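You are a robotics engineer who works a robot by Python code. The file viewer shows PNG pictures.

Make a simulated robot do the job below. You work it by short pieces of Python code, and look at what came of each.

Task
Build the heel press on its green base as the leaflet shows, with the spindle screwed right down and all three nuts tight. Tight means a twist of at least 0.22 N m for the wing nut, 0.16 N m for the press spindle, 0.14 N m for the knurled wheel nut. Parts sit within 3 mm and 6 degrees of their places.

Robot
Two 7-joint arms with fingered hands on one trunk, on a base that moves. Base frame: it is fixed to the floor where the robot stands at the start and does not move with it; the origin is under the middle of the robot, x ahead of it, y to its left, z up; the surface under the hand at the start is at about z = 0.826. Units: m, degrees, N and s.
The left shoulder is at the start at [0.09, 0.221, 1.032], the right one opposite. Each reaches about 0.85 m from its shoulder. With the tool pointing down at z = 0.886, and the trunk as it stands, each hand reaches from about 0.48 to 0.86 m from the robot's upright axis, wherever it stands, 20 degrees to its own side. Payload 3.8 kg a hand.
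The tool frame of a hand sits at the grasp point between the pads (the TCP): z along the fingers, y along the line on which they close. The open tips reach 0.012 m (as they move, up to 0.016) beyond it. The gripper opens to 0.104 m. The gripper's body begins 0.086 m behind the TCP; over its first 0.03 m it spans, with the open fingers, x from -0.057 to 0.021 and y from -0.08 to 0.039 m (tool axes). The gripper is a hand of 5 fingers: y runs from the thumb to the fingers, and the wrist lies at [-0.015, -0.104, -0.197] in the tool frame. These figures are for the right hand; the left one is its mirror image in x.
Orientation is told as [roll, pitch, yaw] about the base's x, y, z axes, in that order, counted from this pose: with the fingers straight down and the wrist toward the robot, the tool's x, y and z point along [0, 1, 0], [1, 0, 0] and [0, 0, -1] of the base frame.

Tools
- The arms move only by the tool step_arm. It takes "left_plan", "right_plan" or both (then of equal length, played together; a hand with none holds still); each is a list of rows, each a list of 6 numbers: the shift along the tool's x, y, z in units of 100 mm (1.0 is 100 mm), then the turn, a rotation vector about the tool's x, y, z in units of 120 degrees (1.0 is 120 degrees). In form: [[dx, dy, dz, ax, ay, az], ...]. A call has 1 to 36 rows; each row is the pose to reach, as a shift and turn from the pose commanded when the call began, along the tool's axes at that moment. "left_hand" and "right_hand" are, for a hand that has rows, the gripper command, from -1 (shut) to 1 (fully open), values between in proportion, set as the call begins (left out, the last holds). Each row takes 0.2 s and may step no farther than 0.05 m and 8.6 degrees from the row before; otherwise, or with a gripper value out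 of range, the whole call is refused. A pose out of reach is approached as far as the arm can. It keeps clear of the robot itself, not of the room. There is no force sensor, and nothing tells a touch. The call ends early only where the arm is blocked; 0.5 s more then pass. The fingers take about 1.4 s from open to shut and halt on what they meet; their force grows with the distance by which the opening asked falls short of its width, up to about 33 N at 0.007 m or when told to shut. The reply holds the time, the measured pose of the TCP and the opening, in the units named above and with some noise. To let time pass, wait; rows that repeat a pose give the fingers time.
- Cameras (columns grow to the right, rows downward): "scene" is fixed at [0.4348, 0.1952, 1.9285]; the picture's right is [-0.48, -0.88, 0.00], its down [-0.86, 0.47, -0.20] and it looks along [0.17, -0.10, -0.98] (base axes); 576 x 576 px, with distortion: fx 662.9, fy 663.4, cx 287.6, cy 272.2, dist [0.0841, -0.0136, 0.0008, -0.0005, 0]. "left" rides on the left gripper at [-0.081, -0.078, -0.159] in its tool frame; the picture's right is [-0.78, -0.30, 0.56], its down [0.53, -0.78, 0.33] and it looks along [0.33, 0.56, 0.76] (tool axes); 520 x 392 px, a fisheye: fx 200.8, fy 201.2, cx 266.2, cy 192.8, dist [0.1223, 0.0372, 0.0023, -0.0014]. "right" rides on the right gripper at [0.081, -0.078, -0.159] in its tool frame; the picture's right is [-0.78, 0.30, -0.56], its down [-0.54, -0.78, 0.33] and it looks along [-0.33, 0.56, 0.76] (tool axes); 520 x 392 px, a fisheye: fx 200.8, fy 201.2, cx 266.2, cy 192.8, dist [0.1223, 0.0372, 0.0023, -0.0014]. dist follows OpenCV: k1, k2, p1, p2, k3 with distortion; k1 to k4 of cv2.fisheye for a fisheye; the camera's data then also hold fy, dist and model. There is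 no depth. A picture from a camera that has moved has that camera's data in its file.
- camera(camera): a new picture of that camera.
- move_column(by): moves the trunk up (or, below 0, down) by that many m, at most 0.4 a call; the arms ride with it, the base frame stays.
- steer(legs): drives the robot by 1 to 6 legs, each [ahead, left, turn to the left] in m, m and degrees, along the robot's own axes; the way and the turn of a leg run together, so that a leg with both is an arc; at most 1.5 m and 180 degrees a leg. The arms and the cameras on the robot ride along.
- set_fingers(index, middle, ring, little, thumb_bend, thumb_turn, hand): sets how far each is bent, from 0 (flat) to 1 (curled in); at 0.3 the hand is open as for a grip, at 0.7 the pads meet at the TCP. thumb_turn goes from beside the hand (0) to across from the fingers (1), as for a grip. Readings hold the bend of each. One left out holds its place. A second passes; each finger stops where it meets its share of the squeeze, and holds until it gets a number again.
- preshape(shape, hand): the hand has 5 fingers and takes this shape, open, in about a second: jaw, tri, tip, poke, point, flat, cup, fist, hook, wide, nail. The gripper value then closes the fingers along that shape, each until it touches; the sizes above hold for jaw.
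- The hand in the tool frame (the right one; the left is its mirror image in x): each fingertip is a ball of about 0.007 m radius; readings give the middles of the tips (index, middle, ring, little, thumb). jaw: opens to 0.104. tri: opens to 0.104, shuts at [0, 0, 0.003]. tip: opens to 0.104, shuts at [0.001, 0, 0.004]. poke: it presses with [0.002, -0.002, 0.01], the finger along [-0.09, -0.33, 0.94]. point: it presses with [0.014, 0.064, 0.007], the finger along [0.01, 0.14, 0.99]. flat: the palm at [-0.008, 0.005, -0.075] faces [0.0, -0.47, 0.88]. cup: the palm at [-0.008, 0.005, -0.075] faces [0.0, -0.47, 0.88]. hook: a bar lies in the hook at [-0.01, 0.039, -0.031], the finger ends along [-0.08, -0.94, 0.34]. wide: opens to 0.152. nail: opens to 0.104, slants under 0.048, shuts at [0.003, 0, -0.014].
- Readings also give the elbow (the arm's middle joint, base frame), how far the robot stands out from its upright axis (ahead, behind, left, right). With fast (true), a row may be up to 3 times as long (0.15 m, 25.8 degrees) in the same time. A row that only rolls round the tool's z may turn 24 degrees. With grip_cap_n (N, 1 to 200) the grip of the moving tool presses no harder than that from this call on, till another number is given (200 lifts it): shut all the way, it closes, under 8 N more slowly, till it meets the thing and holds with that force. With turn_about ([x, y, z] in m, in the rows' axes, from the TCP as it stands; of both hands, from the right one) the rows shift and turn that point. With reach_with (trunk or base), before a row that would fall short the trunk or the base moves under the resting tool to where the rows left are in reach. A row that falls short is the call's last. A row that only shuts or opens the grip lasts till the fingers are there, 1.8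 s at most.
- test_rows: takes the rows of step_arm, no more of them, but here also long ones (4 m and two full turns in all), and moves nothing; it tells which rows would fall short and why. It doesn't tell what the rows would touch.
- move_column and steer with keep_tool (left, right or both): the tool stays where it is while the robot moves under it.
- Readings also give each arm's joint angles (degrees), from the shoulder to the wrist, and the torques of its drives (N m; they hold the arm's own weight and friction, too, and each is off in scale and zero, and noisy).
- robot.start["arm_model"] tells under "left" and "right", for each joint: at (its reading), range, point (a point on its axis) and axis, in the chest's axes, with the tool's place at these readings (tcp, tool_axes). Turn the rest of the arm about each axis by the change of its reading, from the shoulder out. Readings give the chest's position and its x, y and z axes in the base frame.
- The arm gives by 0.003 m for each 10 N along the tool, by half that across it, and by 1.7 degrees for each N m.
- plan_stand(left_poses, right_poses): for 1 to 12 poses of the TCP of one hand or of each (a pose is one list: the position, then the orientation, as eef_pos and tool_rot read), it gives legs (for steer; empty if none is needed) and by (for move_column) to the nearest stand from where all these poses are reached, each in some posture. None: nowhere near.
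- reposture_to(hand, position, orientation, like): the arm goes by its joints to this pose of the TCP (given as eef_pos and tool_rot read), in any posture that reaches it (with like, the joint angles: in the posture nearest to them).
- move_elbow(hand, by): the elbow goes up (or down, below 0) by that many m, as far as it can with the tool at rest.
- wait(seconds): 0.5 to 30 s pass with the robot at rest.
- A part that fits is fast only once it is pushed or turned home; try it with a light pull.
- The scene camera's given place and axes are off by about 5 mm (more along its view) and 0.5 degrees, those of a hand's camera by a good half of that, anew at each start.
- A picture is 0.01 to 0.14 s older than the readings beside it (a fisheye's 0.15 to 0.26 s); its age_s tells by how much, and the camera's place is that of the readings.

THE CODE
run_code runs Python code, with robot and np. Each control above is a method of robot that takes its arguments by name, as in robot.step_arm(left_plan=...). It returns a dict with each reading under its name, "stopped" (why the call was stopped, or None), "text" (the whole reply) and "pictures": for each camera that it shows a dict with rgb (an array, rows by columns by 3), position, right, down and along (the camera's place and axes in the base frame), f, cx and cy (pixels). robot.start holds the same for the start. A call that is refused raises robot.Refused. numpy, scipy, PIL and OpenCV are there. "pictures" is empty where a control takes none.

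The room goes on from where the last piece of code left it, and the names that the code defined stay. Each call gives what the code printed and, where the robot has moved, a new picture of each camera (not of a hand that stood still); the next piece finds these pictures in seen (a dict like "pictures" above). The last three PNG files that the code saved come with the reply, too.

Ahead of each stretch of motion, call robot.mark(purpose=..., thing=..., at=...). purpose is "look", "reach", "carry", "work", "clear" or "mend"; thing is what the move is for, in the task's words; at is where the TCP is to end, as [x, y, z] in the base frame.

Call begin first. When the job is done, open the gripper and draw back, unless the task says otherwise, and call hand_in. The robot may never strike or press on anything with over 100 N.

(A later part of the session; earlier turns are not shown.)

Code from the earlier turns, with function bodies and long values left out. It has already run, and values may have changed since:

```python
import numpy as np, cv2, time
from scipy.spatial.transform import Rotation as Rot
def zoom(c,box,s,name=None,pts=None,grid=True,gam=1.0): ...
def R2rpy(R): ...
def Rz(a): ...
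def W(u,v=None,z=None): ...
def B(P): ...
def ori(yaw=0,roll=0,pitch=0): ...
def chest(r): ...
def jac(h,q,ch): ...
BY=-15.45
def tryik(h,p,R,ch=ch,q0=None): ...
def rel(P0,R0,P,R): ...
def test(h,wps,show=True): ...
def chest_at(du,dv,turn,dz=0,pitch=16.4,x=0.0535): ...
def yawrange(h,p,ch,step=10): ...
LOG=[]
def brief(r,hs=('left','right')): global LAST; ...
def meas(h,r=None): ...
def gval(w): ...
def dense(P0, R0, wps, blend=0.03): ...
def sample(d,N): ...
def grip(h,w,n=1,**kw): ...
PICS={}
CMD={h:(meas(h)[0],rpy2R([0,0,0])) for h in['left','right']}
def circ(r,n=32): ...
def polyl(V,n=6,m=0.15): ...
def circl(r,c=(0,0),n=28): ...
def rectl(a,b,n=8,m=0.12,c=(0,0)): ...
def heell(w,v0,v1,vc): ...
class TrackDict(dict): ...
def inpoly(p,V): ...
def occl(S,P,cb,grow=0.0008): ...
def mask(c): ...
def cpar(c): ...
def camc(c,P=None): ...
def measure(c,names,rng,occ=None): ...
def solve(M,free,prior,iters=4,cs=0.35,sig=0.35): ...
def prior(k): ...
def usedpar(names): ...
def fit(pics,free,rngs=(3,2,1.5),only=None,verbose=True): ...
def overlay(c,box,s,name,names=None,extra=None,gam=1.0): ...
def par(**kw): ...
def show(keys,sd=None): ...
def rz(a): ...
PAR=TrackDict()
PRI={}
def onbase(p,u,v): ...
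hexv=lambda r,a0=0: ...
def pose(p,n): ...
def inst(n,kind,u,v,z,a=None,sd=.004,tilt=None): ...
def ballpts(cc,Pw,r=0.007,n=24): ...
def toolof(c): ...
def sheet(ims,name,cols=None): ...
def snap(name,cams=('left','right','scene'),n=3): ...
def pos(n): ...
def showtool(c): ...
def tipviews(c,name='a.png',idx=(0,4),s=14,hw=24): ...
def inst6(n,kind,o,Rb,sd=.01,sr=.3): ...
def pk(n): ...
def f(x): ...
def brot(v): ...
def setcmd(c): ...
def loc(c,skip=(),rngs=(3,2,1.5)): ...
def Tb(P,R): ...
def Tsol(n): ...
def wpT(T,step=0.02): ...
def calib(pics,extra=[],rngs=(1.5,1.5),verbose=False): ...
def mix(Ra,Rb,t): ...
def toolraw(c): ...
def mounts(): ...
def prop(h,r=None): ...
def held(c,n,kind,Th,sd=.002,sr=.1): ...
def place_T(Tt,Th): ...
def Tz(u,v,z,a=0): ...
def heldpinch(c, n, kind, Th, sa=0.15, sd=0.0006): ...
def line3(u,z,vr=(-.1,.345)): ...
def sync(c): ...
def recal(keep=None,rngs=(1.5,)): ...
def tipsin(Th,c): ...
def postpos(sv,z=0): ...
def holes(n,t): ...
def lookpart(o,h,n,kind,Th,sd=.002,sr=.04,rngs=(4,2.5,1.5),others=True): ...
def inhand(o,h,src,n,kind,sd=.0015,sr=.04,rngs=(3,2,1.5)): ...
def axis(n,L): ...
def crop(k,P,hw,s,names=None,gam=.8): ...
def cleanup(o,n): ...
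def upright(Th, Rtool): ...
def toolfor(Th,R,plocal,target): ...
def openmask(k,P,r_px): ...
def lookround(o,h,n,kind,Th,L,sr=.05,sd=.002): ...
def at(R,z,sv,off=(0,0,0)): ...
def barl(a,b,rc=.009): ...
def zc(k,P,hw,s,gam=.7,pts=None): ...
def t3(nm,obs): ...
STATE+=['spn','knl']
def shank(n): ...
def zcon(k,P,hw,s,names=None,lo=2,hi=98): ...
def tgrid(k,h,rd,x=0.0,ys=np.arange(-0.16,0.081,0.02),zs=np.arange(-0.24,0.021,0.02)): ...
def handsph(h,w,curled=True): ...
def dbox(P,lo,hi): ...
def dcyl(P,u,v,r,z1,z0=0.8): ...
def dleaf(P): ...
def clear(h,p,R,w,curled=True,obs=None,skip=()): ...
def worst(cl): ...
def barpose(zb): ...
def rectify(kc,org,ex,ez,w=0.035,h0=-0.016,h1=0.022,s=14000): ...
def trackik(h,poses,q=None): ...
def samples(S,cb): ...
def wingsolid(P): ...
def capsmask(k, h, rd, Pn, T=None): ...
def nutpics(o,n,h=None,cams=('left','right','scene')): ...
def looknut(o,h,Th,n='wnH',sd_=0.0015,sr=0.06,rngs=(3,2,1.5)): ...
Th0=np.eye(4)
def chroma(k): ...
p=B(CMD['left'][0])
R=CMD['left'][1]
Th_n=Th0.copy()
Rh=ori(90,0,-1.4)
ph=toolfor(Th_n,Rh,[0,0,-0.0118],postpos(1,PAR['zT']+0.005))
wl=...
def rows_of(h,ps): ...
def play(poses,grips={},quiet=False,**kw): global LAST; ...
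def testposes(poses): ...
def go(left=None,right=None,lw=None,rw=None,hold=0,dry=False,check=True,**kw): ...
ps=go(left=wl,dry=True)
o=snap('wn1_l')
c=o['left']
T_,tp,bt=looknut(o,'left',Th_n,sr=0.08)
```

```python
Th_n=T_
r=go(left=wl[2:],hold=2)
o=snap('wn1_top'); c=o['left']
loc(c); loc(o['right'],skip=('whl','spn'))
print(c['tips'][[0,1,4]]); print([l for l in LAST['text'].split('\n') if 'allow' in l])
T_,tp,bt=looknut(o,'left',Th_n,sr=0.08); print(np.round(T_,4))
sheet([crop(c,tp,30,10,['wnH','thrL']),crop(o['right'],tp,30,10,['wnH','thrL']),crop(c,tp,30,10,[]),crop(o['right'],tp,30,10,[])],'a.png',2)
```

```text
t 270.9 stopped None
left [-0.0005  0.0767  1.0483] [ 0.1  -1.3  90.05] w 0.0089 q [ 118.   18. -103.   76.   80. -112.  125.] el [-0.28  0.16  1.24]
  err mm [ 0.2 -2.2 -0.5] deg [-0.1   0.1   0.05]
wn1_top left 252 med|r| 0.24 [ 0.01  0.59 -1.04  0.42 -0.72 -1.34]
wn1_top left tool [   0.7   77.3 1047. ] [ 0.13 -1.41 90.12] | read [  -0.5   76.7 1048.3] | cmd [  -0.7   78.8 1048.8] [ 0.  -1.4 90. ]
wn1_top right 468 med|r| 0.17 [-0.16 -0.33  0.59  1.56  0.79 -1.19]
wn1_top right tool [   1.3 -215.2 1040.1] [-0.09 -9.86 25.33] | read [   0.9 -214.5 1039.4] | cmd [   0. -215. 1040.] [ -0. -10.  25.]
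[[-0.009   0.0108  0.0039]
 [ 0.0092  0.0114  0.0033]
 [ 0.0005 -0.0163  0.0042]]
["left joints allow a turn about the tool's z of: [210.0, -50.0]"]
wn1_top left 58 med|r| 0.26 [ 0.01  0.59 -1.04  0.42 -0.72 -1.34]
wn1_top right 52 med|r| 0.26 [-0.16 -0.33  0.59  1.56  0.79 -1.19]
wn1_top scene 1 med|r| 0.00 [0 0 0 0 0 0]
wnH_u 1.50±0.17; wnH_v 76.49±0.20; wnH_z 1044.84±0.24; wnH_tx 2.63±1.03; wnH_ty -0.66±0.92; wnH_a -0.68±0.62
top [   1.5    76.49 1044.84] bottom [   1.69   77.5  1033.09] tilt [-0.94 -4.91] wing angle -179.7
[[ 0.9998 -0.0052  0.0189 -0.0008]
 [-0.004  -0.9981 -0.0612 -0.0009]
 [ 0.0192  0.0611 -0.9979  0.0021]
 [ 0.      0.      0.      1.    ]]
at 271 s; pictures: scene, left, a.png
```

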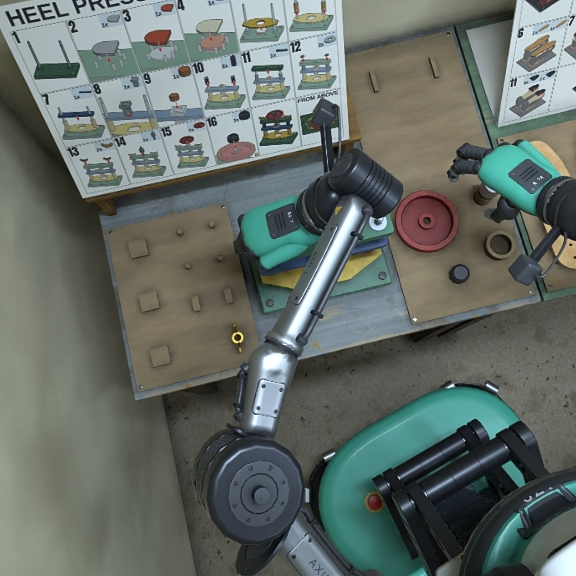

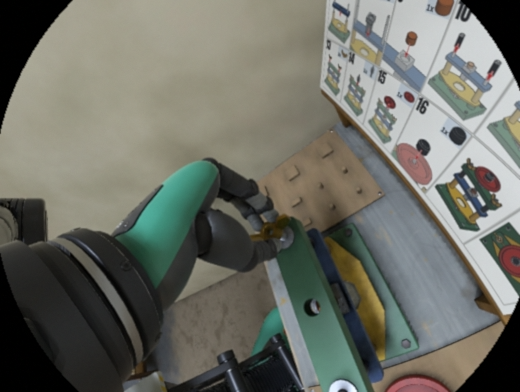

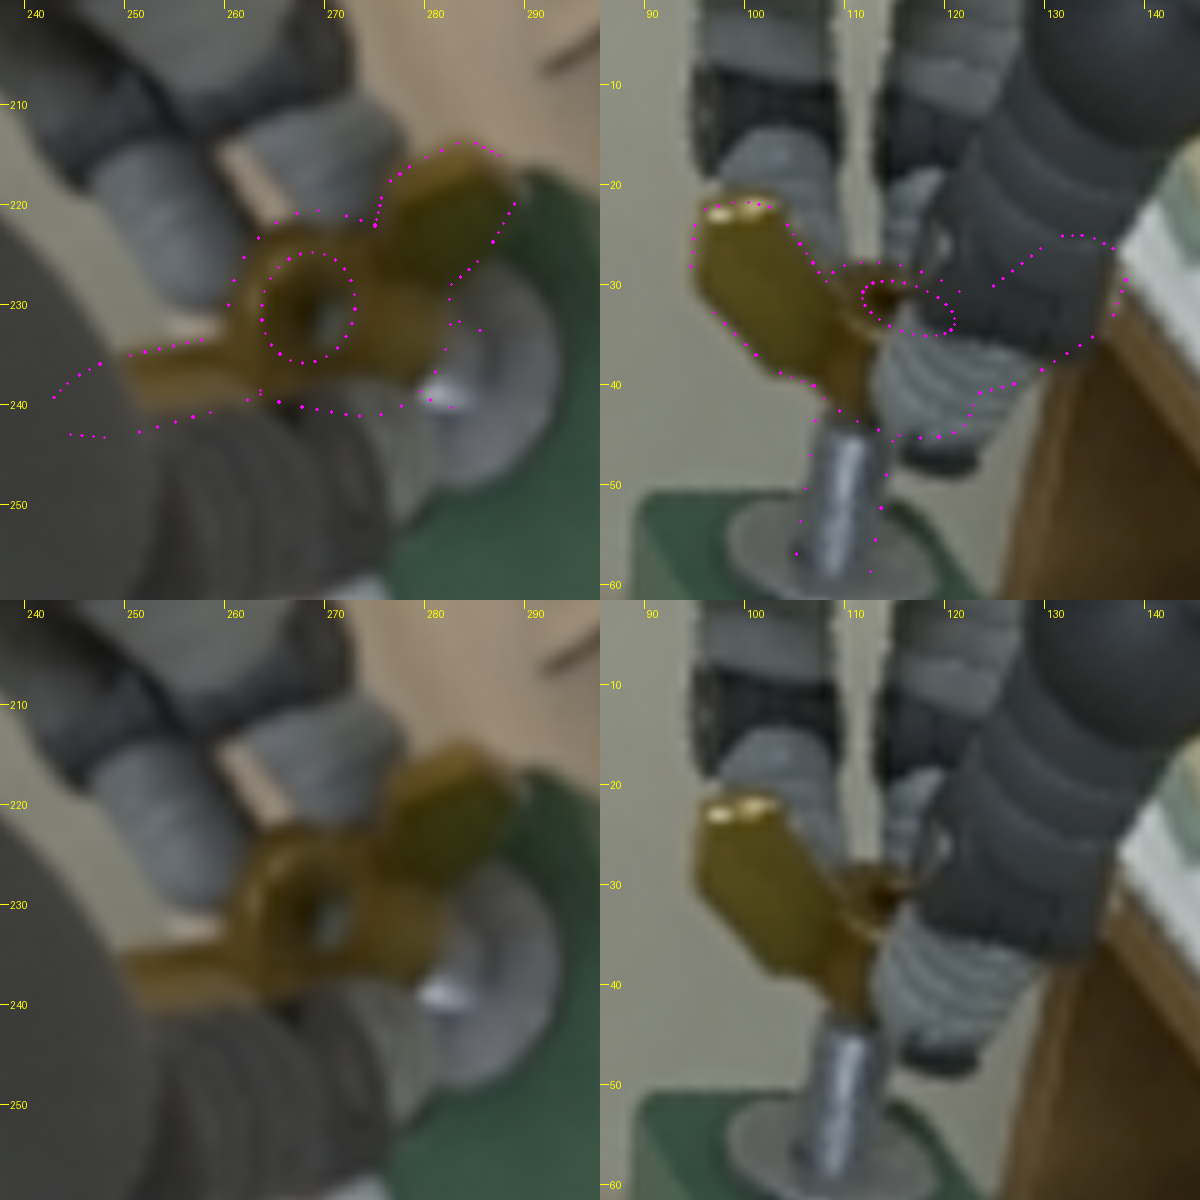

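```python
sync(c); Th_n=T_
R0=CMD['left'][1]; Rh=mix(R0,upright(Th_n,R0),0.8)
pA=toolfor(Th_n,Rh,[0,0,-0.0118],postpos(1,PAR['zT']+0.0012))
r=go(left=[(pA+[0,0,0.002],Rh,0.003,0.001),(pA,Rh,0.002)],hold=2)
print(LAST['left_joint torques'])
o=snap('wn1_top2'); c=o['left']
loc(c); loc(o['right'],skip=('whl','spn'))
T_,tp,bt=looknut(o,'left',Th_n,sr=0.08); print(np.round(T_,4))
sheet([crop(c,tp,30,10,['wnH','thrL']),crop(o['right'],tp,30,10,['wnH','thrL']),crop(c,tp,30,10,[]),crop(o['right'],tp,30,10,[])],'a.png',2)
```

```text
t 272.0 stopped None
left [-0.0012  0.0806  1.0412] [ 1.    2.5  89.95] w 0.0087 q [ 122.   19. -108.   77.   87. -108.  124.] el [-0.29  0.16  1.25]
  err mm [ 1.   0.7 -2.6] deg [ 0.03  0.11 -0.16]
[14.1, -0.82, 6.45, -2.92, -0.64, -0.4, -0.06]
wn1_top2 left 249 med|r| 0.24 [ 1.11  1.03  0.24 -0.01 -1.27 -0.21]
wn1_top2 left tool [  -1.5   80.3 1042.7] [ 0.92  2.43 90.08] | read [  -1.2   80.6 1041.2] | cmd [  -2.1   79.9 1043.8] [ 0.89  2.53 90.1 ]
wn1_top2 right 468 med|r| 0.16 [-1.23  0.5   0.88  0.78  0.28 -0.92]
wn1_top2 right tool [   1.  -215.1 1038.9] [-0.06 -9.81 25.32] | read [   1.3 -214.4 1039.5] | cmd [   0. -215. 1040.] [ -0. -10.  25.]
wn1_top2 left 57 med|r| 0.50 [ 1.11  1.03  0.24 -0.01 -1.27 -0.21]
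wn1_top2 right 51 med|r| 0.25 [-1.23  0.5   0.88  0.78  0.28 -0.92]
wn1_top2 scene 1 med|r| 0.00 [0 0 0 0 0 0]
wnH_u -0.42±0.20; wnH_v 79.67±0.21; wnH_z 1039.73±0.26; wnH_tx 1.38±1.13; wnH_ty -0.71±1.02; wnH_a 0.33±0.67
top [  -0.42   79.67 1039.73] bottom [  -0.25   80.18 1027.94] tilt [-0.86 -2.46] wing angle -179.4
[[ 0.9994 -0.0117  0.0311 -0.0011]
 [-0.009  -0.9963 -0.0852 -0.0005]
 [ 0.032   0.0849 -0.9959  0.003 ]
 [ 0.      0.      0.      1.    ]]
at 272 s; pictures: scene, left, a.png
```

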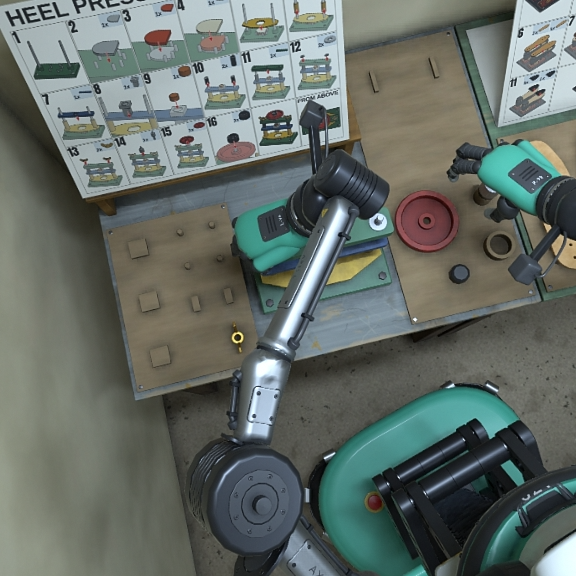

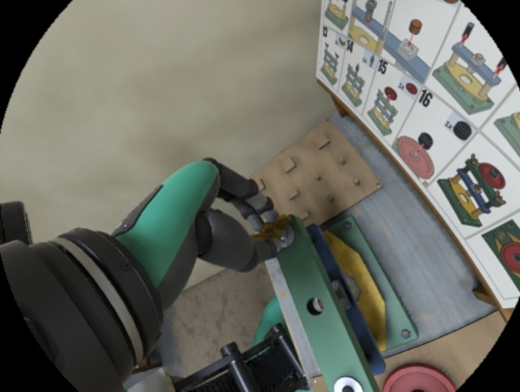

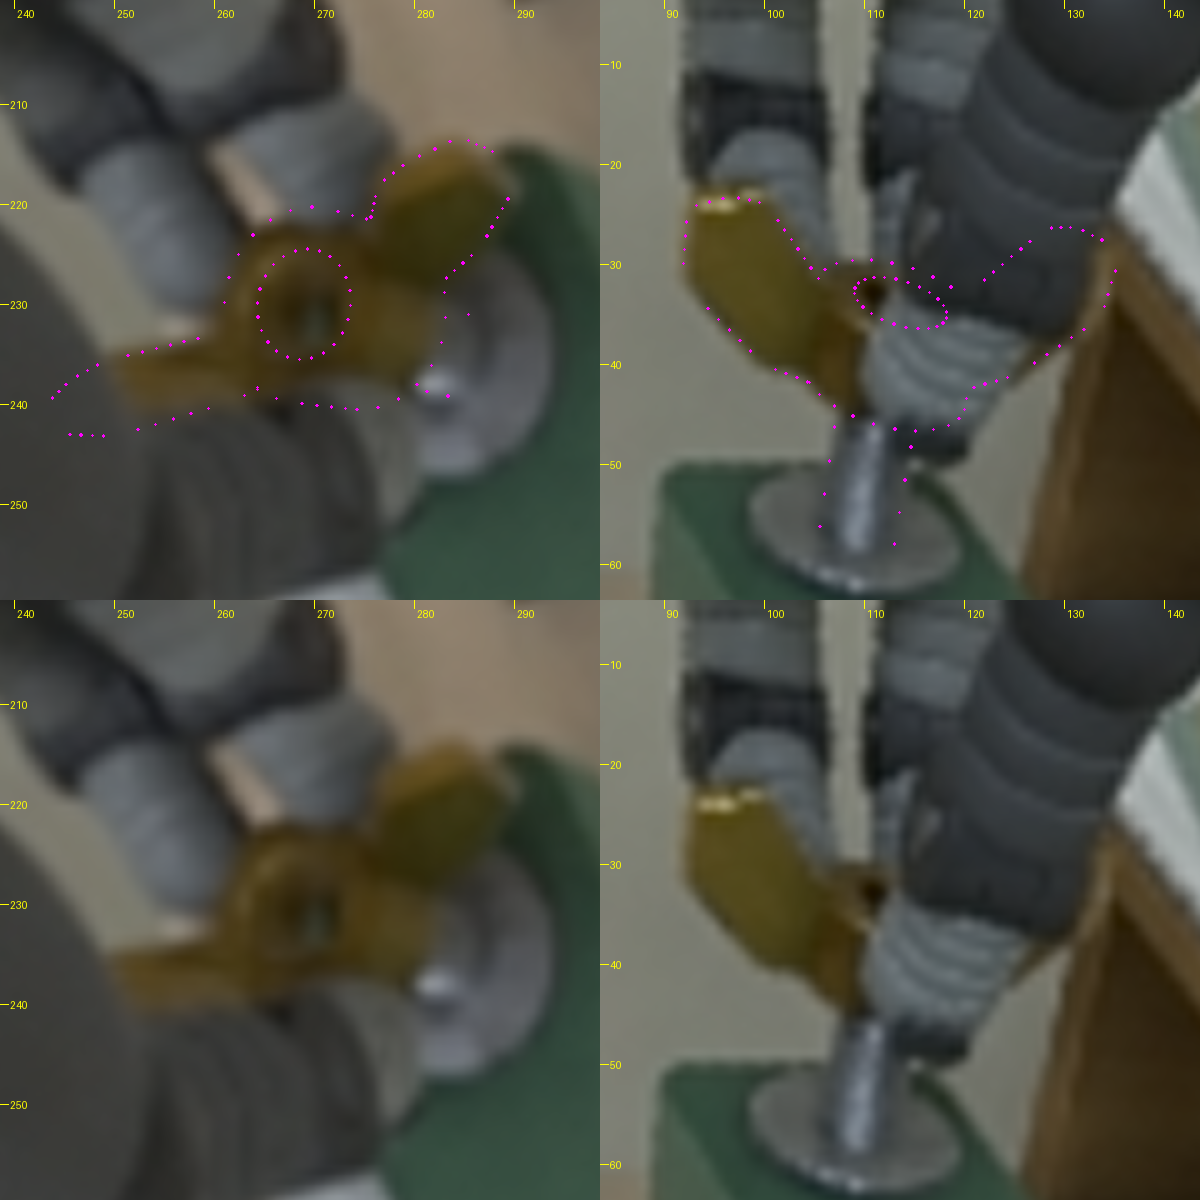

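```python
sync(c); p=B(CMD['left'][0]); Rh=CMD['left'][1]
robot.mark(purpose='work',thing='wing nut',at=list(W(p+[0,0,-0.005])))
pB=p+[-0.0006,-0.0007,-0.0035]
r=go(left=[(pB,Rh,0.0015)],hold=2)
print(LAST['left_joint torques']); print(LAST['left_fingertips'])
o=snap('wn1_on'); c=o['left']
loc(c); loc(o['right'],skip=('whl','spn'))
T_,tp,bt=looknut(o,'left',Th_n,sr=0.08); print(np.round(T_,4))
sheet([crop(c,tp,30,10,['wnH','thrL']),crop(o['right'],tp,30,10,['wnH','thrL']),crop(c,tp,30,10,[]),crop(o['right'],tp,30,10,[])],'a.png',2)
```

```text
t 273.1 stopped None
left [-0.0024  0.0784  1.0408] [ 0.9   2.5  89.95] w 0.0087 q [ 124.   18. -111.   77.   89. -106.  125.] el [-0.29  0.16  1.26]
  err mm [-0.5 -1.2  2.1] deg [-0.04 -0.05 -0.07]
[13.78, -0.83, 6.32, -3.41, -0.65, -0.45, -0.09]
[[-0.009, 0.0108, 0.0039], [0.0092, 0.0114, 0.0033], [0.0248, -0.003, -0.0646], [0.0367, -0.0053, -0.0693], [0.0005, -0.0163, 0.0042]]
wn1_on left 256 med|r| 0.27 [ 1.43 -0.27 -0.57 -0.04 -0.58 -0.34]
wn1_on left tool [  -1.8   80.3 1039.8] [ 0.88  2.45 90.11] | read [  -2.4   78.4 1040.8] | cmd [  -2.    79.7 1038.7] [ 0.95  2.46 90.03]
wn1_on right 461 med|r| 0.16 [-0.65 -0.03  1.33  0.8   0.29 -0.91]
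wn1_on right tool [   1.6 -215.  1039.2] [-0.08 -9.82 25.32] | read [   1.2 -214.3 1039.5] | cmd [   0. -215. 1040.] [ -0. -10.  25.]
wn1_on left 54 med|r| 0.27 [ 1.43 -0.27 -0.57 -0.04 -0.58 -0.34]
wn1_on right 50 med|r| 0.24 [-0.65 -0.03  1.33  0.8   0.29 -0.91]
wn1_on scene 1 med|r| 0.00 [0 0 0 0 0 0]
wnH_u -1.12±0.18; wnH_v 79.61±0.20; wnH_z 1037.20±0.26; wnH_tx -0.71±1.10; wnH_ty -0.13±0.97; wnH_a 0.22±0.65
top [  -1.12   79.61 1037.2 ] bottom [  -1.05   79.68 1025.4 ] tilt [-0.33 -0.35] wing angle -179.4
[[ 0.9997 -0.0089  0.0211 -0.0008]
 [-0.0079 -0.9988 -0.0488 -0.0006]
 [ 0.0215  0.0486 -0.9986  0.0026]
 [ 0.      0.      0.      1.    ]]
at 273 s; pictures: scene, left, a.png
```

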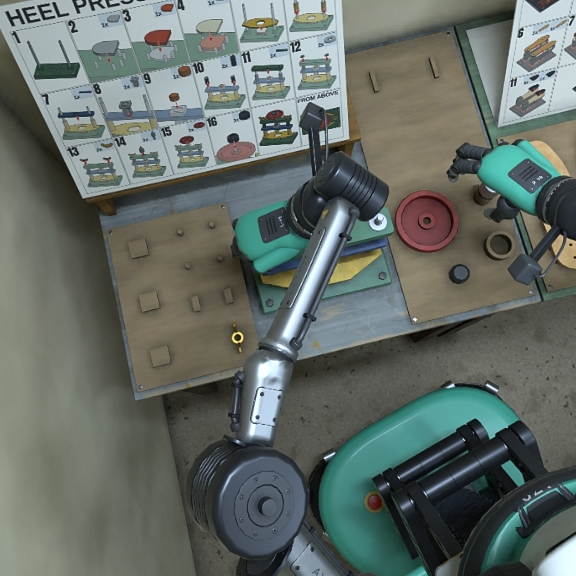

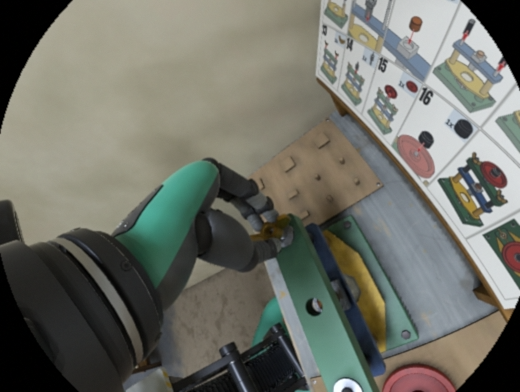

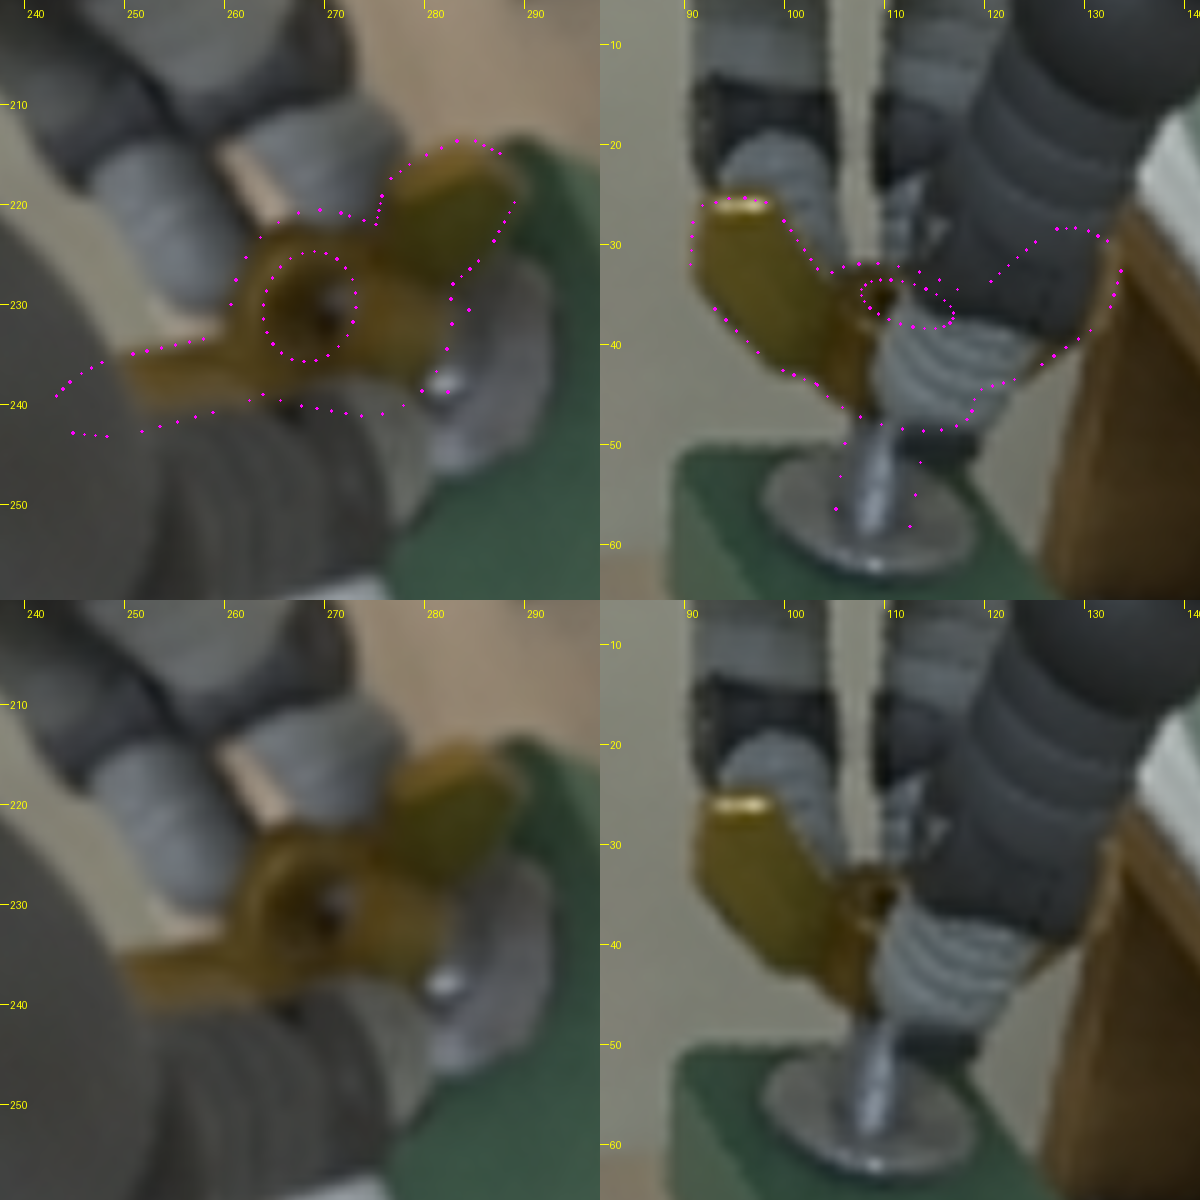

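```python
Th_n=T_; p=B(CMD['left'][0]); Rh=CMD['left'][1]
pB=p+[0,0,-0.0025]
r=go(left=[(pB,Rh,0.0015)],hold=2)
print(LAST['left_joint torques']); print(LAST['left_fingertips'])
o=snap('wn1_on2'); c=o['left']
loc(c); loc(o['right'],skip=('whl','spn'))
T_,tp,bt=looknut(o,'left',Th_n,sr=0.08); print(np.round(T_,4))
sheet([crop(c,tp,30,10,['wnH','thrL']),crop(o['right'],tp,30,10,['wnH','thrL'])],'a.png',2)
```

```text
t 274.1 stopped None
left [-0.0019  0.0795  1.0378] [ 0.9   2.5  89.95] w 0.0079 q [ 124.   18. -111.   77.   89. -106.  125.] el [-0.29  0.16  1.26]
  err mm [ 0.1 -0.1  1.6] deg [-0.04 -0.05 -0.07]
[14.24, -0.61, 6.11, -2.87, -0.59, -0.39, -0.1]
[[-0.009, 0.011, 0.0052], [0.0084, 0.0108, 0.0035], [0.0248, -0.003, -0.0646], [0.0367, -0.0053, -0.0693], [0.0002, -0.0159, 0.0035]]
wn1_on2 left 245 med|r| 0.25 [-0.01 -0.1   0.27 -0.6  -1.1  -0.68]
wn1_on2 left tool [  -1.2   80.2 1037.2] [ 0.9   2.38 90.06] | read [  -1.9   79.5 1037.8] | cmd [  -2.    79.7 1036.2] [ 0.95  2.46 90.03]
wn1_on2 right 461 med|r| 0.14 [-0.6   0.08  0.86  1.1   0.52 -0.92]
wn1_on2 right tool [   1.3 -215.1 1039.5] [-0.07 -9.85 25.32] | read [   1.2 -214.4 1039.5] | cmd [   0. -215. 1040.] [ -0. -10.  25.]
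wn1_on2 left 50 med|r| 0.30 [-0.01 -0.1   0.27 -0.6  -1.1  -0.68]
wn1_on2 right 51 med|r| 0.19 [-0.6   0.08  0.86  1.1   0.52 -0.92]
wn1_on2 scene 1 med|r| 0.00 [0 0 0 0 0 0]
wnH_u 0.03±0.19; wnH_v 79.67±0.22; wnH_z 1034.20±0.28; wnH_tx 1.20±1.13; wnH_ty 0.66±1.00; wnH_a 1.81±0.67
top [   0.03   79.67 1034.2 ] bottom [  -0.05   80.01 1022.41] tilt [ 0.38 -1.62] wing angle -177.7
[[ 0.9991 -0.0406  0.009  -0.0013]
 [-0.0399 -0.9968 -0.0697 -0.0004]
 [ 0.0118  0.0693 -0.9975  0.003 ]
 [ 0.      0.      0.      1.    ]]
at 274 s; pictures: scene, a.png
```

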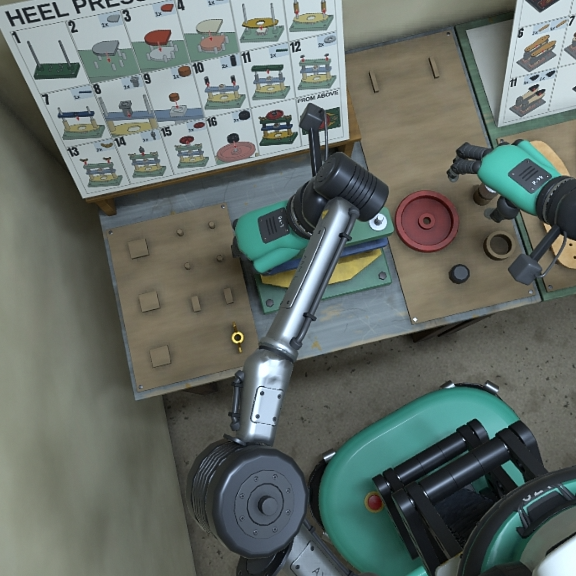

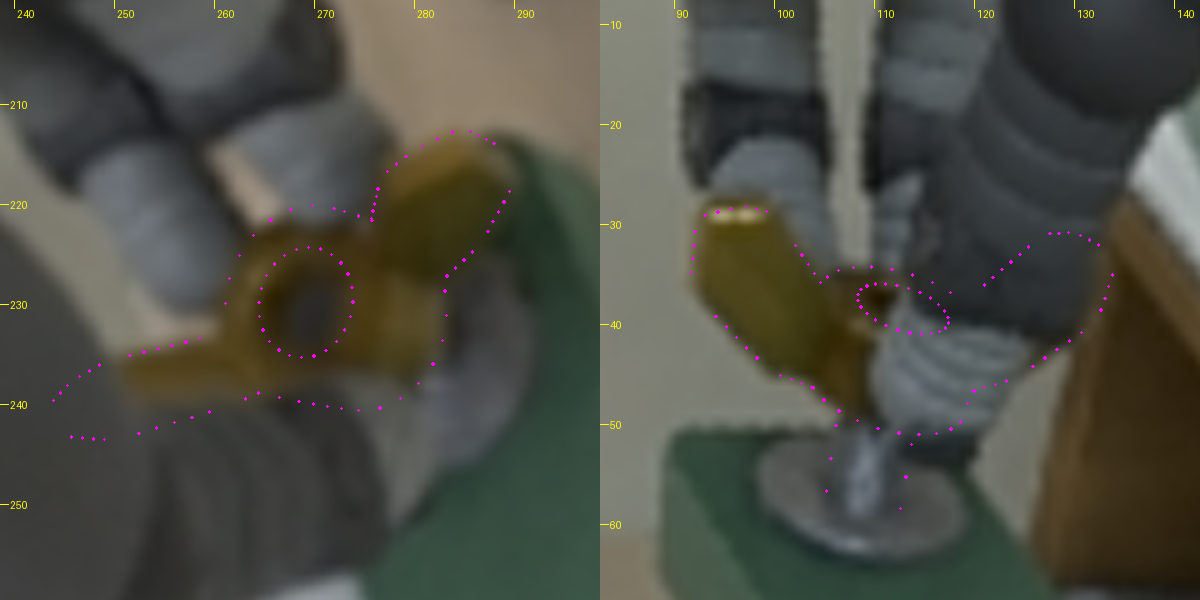

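```python
import io,contextlib
def quietly(f,*a,**k):
    with contextlib.redirect_stdout(io.StringIO()): return f(*a,**k)
zprev=bt[2]
for i in range(4):
    p=B(CMD['left'][0]); Rh=CMD['left'][1]
    r=go(left=[(p+[-0.0003 if i==0 else 0,-0.0003 if i==0 else 0,-0.003],Rh,0.0015)],hold=1,quiet=True)
    o=snap('wn1_on%d'%(i+3),cams=('left','right')); c=o['left']
    quietly(loc,c); quietly(loc,o['right'],skip=('whl','spn'))
    T_,tp,bt=quietly(looknut,o,'left',Th_n,sr=0.08)
    print('cmd z %.1f tool %s nut bottom %s in hand %s'%(B(CMD['left'][0])[2]*1000,np.round(B(toolof(c)[0])*1000,1),np.round(bt*1000,1),np.round(T_[:3,3]*1000,1)),LAST['left_joint torques'])
    if zprev-bt[2]<0.0018: break
    zprev=bt[2]
sheet([crop(c,tp,30,10,['wnH','thrL']),crop(o['right'],tp,30,10,['wnH','thrL']),zoom(PICS['wa2_h','left'],(90,40,150,100),10)],'a.png',3)
```

```text
cmd z 1033.2 tool [  -2.    79.6 1035.1] nut bottom [  -0.7   79.7 1020.3] in hand [-1.3 -0.1  2.9] [14.28, -0.96, 6.16, -3.15, -0.58, -0.38, -0.08]
cmd z 1030.2 tool [  -1.9   79.9 1032.9] nut bottom [  -0.5   79.8 1017.9] in hand [-1.2  0.   3.2] [13.98, -0.22, 6.17, -3.08, -0.62, -0.37, -0.05]
cmd z 1027.2 tool [  -1.8   79.5 1028.8] nut bottom [  -0.8   79.1 1014.5] in hand [-0.7 -0.1  2.5] [13.6, -0.59, 5.95, -2.96, -0.35, -0.58, -0.13]
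cmd z 1024.2 tool [  -2.1   79.5 1027.8] nut bottom [  -0.9   79.2 1014.4] in hand [-0.9 -0.2  1.6] [11.98, -0.28, 5.05, -1.91, -0.09, -0.32, -0.13]
at 278 s; pictures: scene, left, a.png
```

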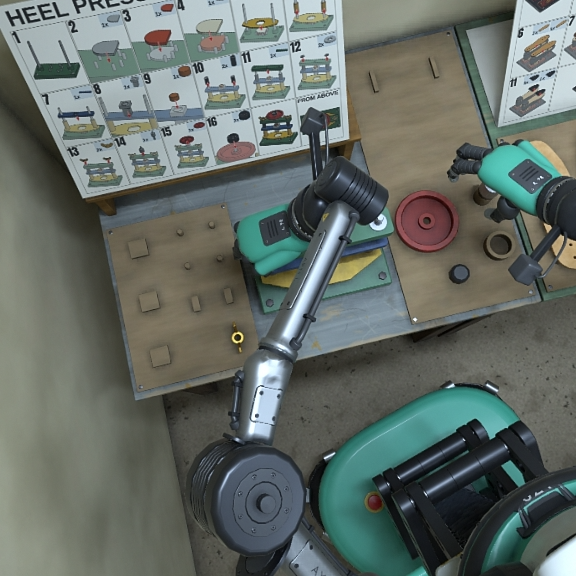

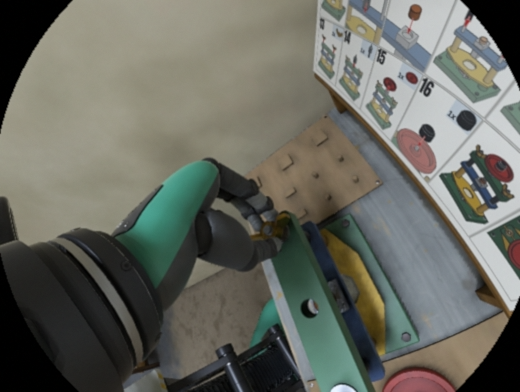

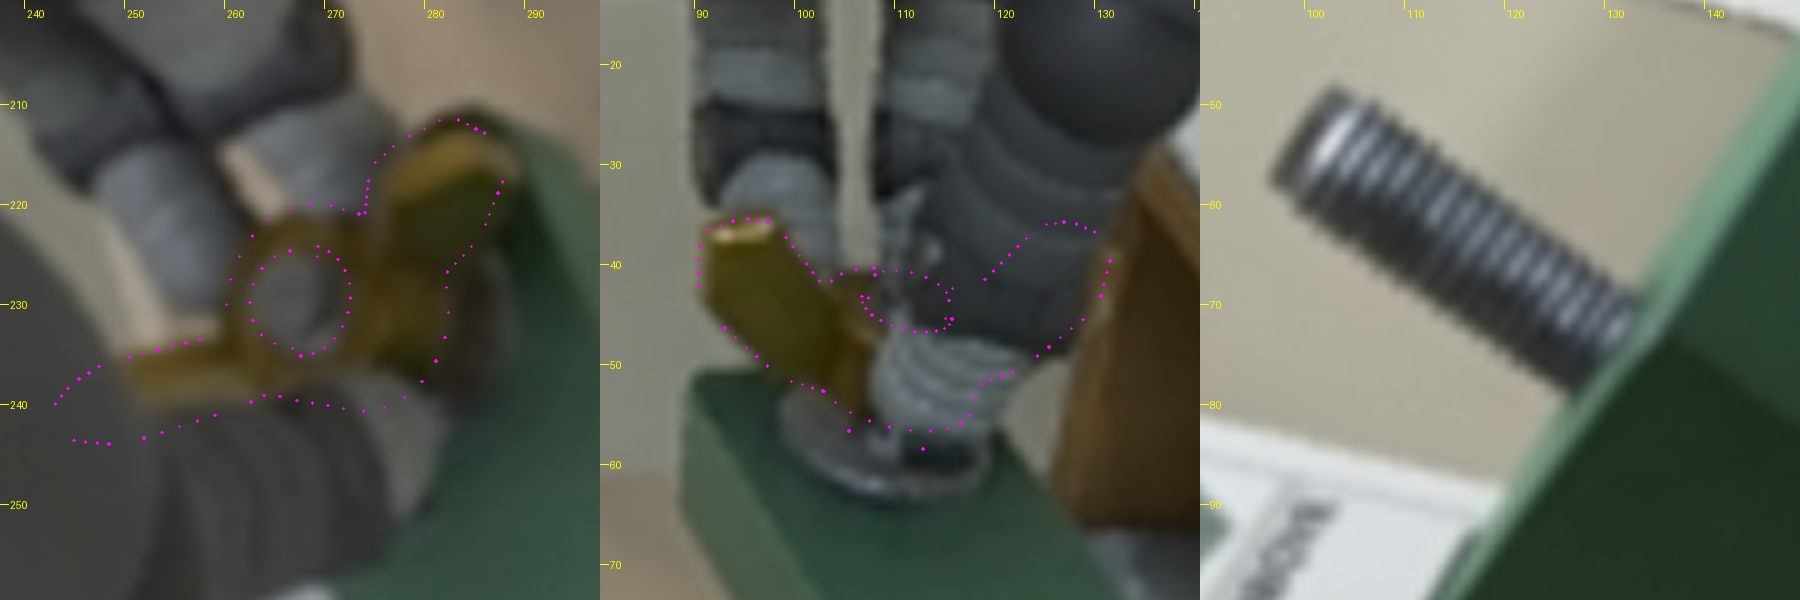

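```python
def turnposes(h,axis_uv,ang,dz=0.0,step=8.0,ease=True):
    P0,R0=CMD[h]; A=W(np.r_[axis_uv[:2],0]); n=int(np.ceil(abs(ang)/step))+(2 if ease else 0)
    w=np.ones(n)
    if ease and n>4: w[0]=w[-1]=0.35; w[1]=w[-2]=0.7
    s=np.cumsum(w)/w.sum(); out=[]
    for t in s:
        Q=Rz(ang*t); out.append((A+Q@(P0-A)+[0,0,dz*t],Q@R0))
    return out
AXL=np.array([-0.0011,0.0791])
P,R=toolof(c); pc=B(CMD['left'][0]); pt=B(P)
print(pc,pt)
# true tool place, with the 3 mm preload kept in z
CMD['left']=(W([pt[0],pt[1],pc[2]]),R)
ps=turnposes('left',AXL,-200,dz=-0.0003)
print(len(ps),testposes({'left':ps}))
for (P,R_),t in list(zip(ps,trackik('left',ps)))[::3]: print(np.round(B(P)*1000,1),round(R2rpy(R_)[2]-BY),worst(clear('left',B(P)+[0,0,0.0],R_,0.008,skip=('postL',))),np.round(t[0]),np.round(t[3],2))
```

```text
[-0.0023  0.0794  1.0242] [-0.0021  0.0795  1.0278]
27 (True, 'every row is in reach\nleft fingertips at the last pose, as now bent (base frame): [[0.628, 0.106, 1.021], [0.643, 0.095, 1.022], [0.664, 0.097, 1.092], [0.673, 0.091, 1.097], [0.651, 0.122, 1.023]]')
[  -2.1   79.6 1024.2] 87 ('green', 7.3, 'fing') [ 123.   19. -112.   79.   88. -103.  124.] [-0.29  0.17  1.26]
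[  -1.9   79.9 1024.2] 66 ('green', 7.3, 'fing') [ 120.   27. -106.   90.   77.  -97.  108.] [-0.31  0.2   1.24]
[  -1.5   80.2 1024.2] 42 ('green', 7.2, 'fing') [114.  37. -97.  98.  68. -90.  87.] [-0.33  0.24  1.21]
[  -1.    80.2 1024.1] 18 ('green', 7.2, 'fing') [106.  44. -87. 102.  67. -81.  61.] [-0.35  0.26  1.18]
[  -0.5   80.1 1024.1] -6 ('green', 7.2, 'fing') [ 99.  47. -78. 100.  74. -73.  32.] [-0.37  0.27  1.16]
[  -0.2   79.8 1024.1] -30 ('green', 7.1, 'fing') [ 93.  47. -71.  93.  86. -71.   0.] [-0.37  0.27  1.14]
[   0.    79.4 1024. ] -54 ('green', 7.1, 'fing') [ 90.  42. -66.  83.  98. -78. -30.] [-0.35  0.26  1.13]
[   0.    78.9 1024. ] -78 ('green', 7.1, 'fing') [ 93.  35. -67.  69. 108. -88. -58.] [-0.32  0.24  1.14]
[  -0.2   78.4 1024. ] -102 ('green', 7.0, 'fing') [  98.   26.  -73.   53.  115. -101.  -84.] [-0.29  0.2   1.16]
at 278 s; pictures: scene
```

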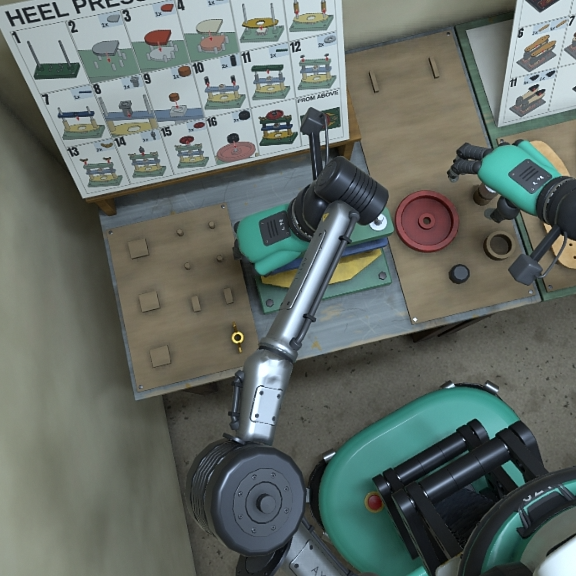

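```python
robot.mark(purpose='work',thing='wing nut',at=list(ps[-1][0]))
r=play({'left':ps+[ps[-1]]},{'left':gval(0.0)},grip_cap_n=12)
print(LAST['left_joint torques']); print(LAST['left_fingertips']); print([l for l in LAST['text'].split('\n') if 'allow' in l])
o=snap('wn1_t1'); c=o['left']
loc(c); loc(o['right'],skip=('whl','spn'))
Th_n=T_
T_,tp,bt=looknut(o,'left',Th_n,sr=0.1); print(np.round(T_,4))
sheet([crop(c,tp,30,10,['wnH','thrL']),crop(o['right'],tp,30,10,['wnH','thrL']),crop(c,tp,30,10,[]),crop(o['right'],tp,30,10,[])],'a.png',2)
```

```text
t 283.3 stopped None
left [-0.0013  0.0784  1.0263] [   1.      2.   -109.85] w 0.0083 q [ 104.   23.  -87.   47.  126. -102.  -95.] el [-0.28  0.19  1.18]
  err mm [-1.   0.1  2.4] deg [-0.36 -0.08  0.03]
[14.0, -2.05, 4.95, -0.16, 0.33, 0.0, -0.16]
[[-0.0092, 0.0121, 0.0046], [0.0086, 0.0098, 0.0035], [0.0264, -0.0054, -0.0652], [0.0367, -0.0053, -0.0693], [-0.0001, -0.0148, 0.003]]
["left joints allow a turn about the tool's z of: [20.0, -260.0]"]
wn1_t1 left 312 med|r| 0.42 [ -0.3   -0.55   0.17  -4.1   -2.91 -10.4 ]
wn1_t1 left tool [  -0.2   78.2 1025.4] [   0.7     1.78 -109.16] | read [  -1.3   78.4 1026.3] | cmd [  -0.3   78.3 1023.9] [   0.8     2.31 -109.89]
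wn1_t1 right 448 med|r| 0.15 [-0.82 -0.04  1.21  1.44  0.57 -1.29]
wn1_t1 right tool [   1.1 -215.1 1039.4] [-0.1  -9.88 25.35] | read [   0.7 -214.6 1039.7] | cmd [   0. -215. 1040.] [ -0. -10.  25.]
wn1_t1 left 61 med|r| 0.32 [ -0.3   -0.55   0.17  -4.1   -2.91 -10.4 ]
wn1_t1 right 44 med|r| 0.43 [-0.82 -0.04  1.21  1.44  0.57 -1.29]
wn1_t1 scene 6 med|r| 0.18 [0 0 0 0 0 0]
wnH_u 0.53±0.18; wnH_v 77.50±0.16; wnH_z 1022.29±0.21; wnH_tx -8.60±1.23; wnH_ty 2.64±0.82; wnH_a 5.26±0.51
top [   0.53   77.5  1022.29] bottom [  -0.3    75.73 1010.65] tilt [3.99 8.59] wing angle -10.5
[[ 0.9871 -0.1575  0.0286  0.0009]
 [-0.1491 -0.9694 -0.195   0.0005]
 [ 0.0585  0.1883 -0.9804  0.0031]
 [ 0.      0.      0.      1.    ]]
at 283 s; pictures: scene, left, a.png
```

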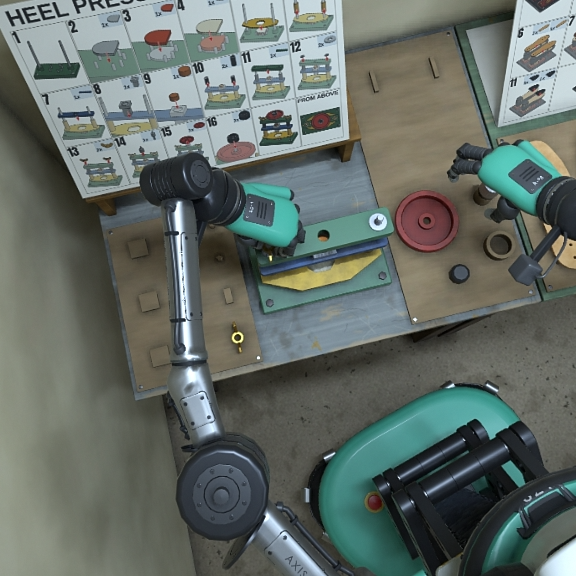

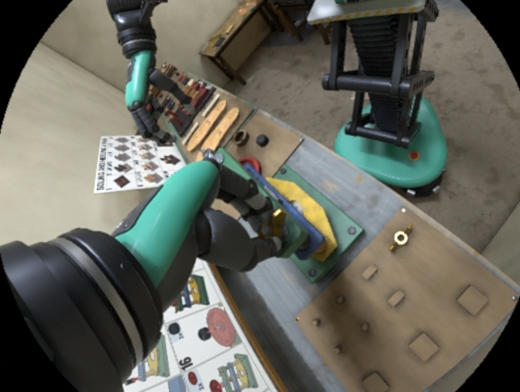

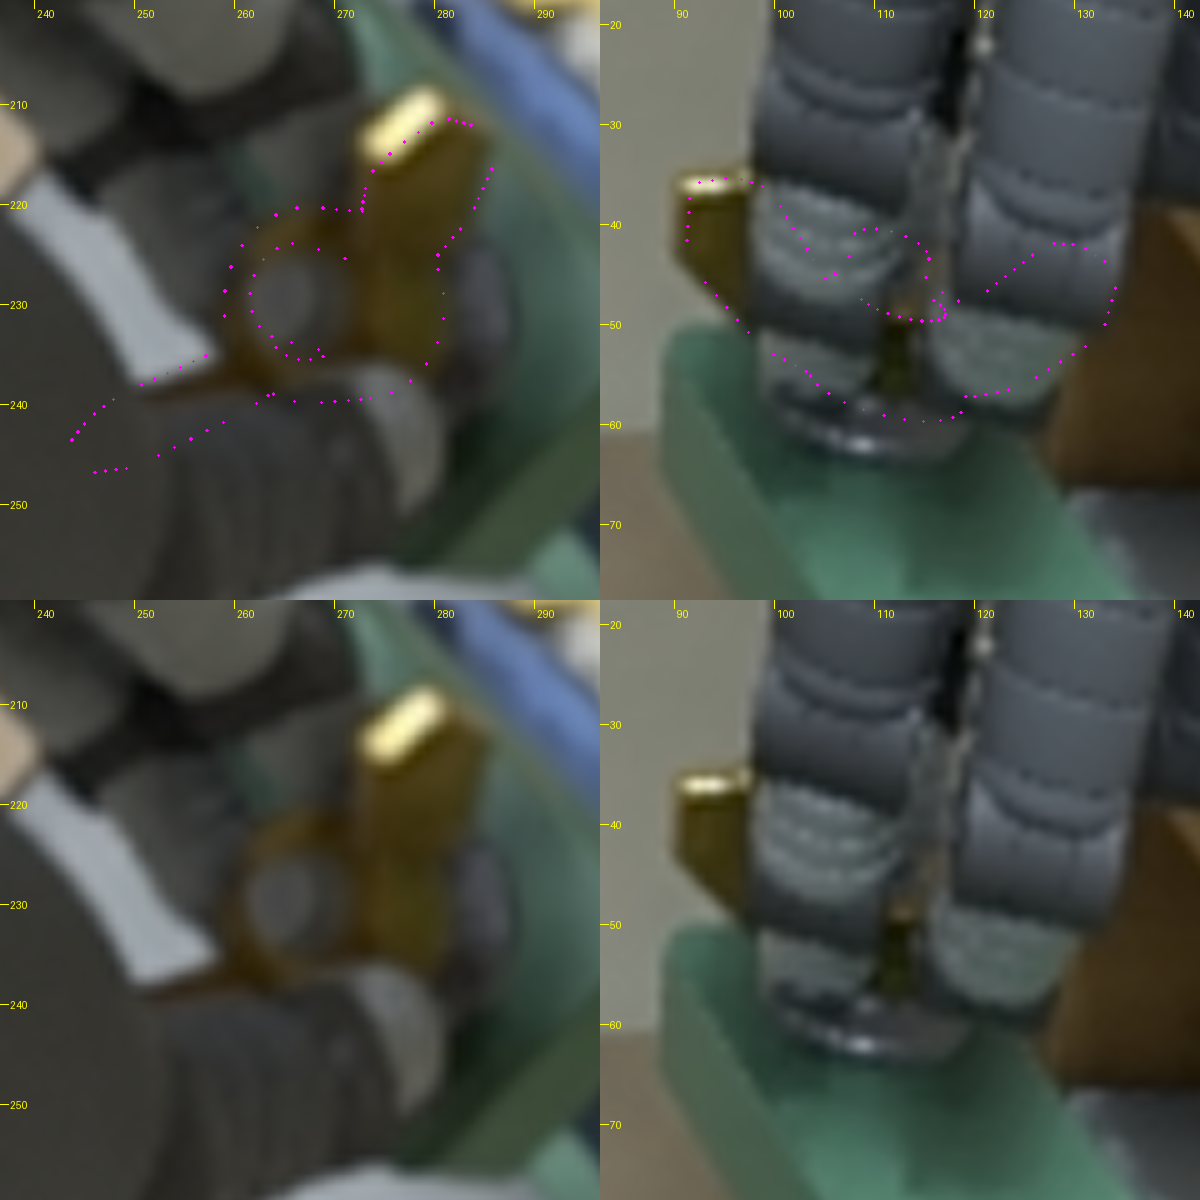

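```python
def onaxis(o,h,ax,z0,a0,n='wnS',rngs=(4,2.5,1.5),cams=('left','right','scene'),sz=0.002,sa=0.15):
    inst(n,'wing2',ax[0],ax[1],z0,a=np.radians(a0),sd=0.0003)
    PRI[n+'_z']=(z0,sz); PRI[n+'_a']=(np.radians(a0),sa); PAR[n+'_a']=np.radians(a0)
    ps=nutpics(o,n,h,cams); sd,M=fit(ps,pk(n),rngs); show(pk(n),sd)
    for k in o.values(): k['sol']=[x for x in k['sol'] if x not in(n,'wnH')]+[n]
    return PAR[n+'_z'],np.degrees(PAR[n+'_a'])
for k in cpar(c)[1]: PAR[k]=0.
loc(c,skip=('wnH','whl','spn','thrL','waLP','postL','bkLP','b2P','b1P'),rngs=(5,3,2,1.5))
z_,a_=onaxis(o,'left',AXL,1.0245,-8)
tp=pos('wnS')
sheet([crop(c,tp,30,10,['wnS','thrL']),crop(o['right'],tp,30,10,['wnS','thrL']),crop(o['scene'],tp,30,10,['wnS'])],'a.png',3)
overlay(c,(180,110,520,392),4,'b.png')
oo={k:PICS['wn1_on6',k] for k in('left','right')}
print(onaxis(oo,'left',AXL,1.026,0,n='wnS0'))
```

```text
wn1_t1 left 251 med|r| 0.43 [-0.51 -0.35  0.2  -3.54 -2.32 -9.68]
wn1_t1 left tool [  -0.    78.2 1025.4] [   0.69    1.79 -109.22] | read [  -1.3   78.4 1026.3] | cmd [  -0.3   78.3 1023.9] [   0.8     2.31 -109.89]
wn1_t1 left 60 med|r| 0.48 [-0.51 -0.35  0.2  -3.54 -2.32 -9.68]
wn1_t1 right 38 med|r| 0.53 [-0.82 -0.04  1.21  1.44  0.57 -1.29]
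wn1_t1 scene 11 med|r| 0.15 [0 0 0 0 0 0]
wnS_u -0.53±0.15; wnS_v 78.92±0.15; wnS_z 1024.20±0.22; wnS_a -4.31±0.49
wn1_on6 left 58 med|r| 0.44 [-0.23 -0.56 -0.39  0.04 -0.41 -0.06]
wn1_on6 right 46 med|r| 0.32 [-0.81  0.1   0.75  1.35  0.77 -0.63]
wnS0_u -1.30±0.14; wnS0_v 79.29±0.15; wnS0_z 1026.09±0.19; wnS0_a 4.69±0.56
(np.float64(1.0260863919322194), np.float64(4.691628705928389))
at 283 s; pictures: a.png, b.png
```

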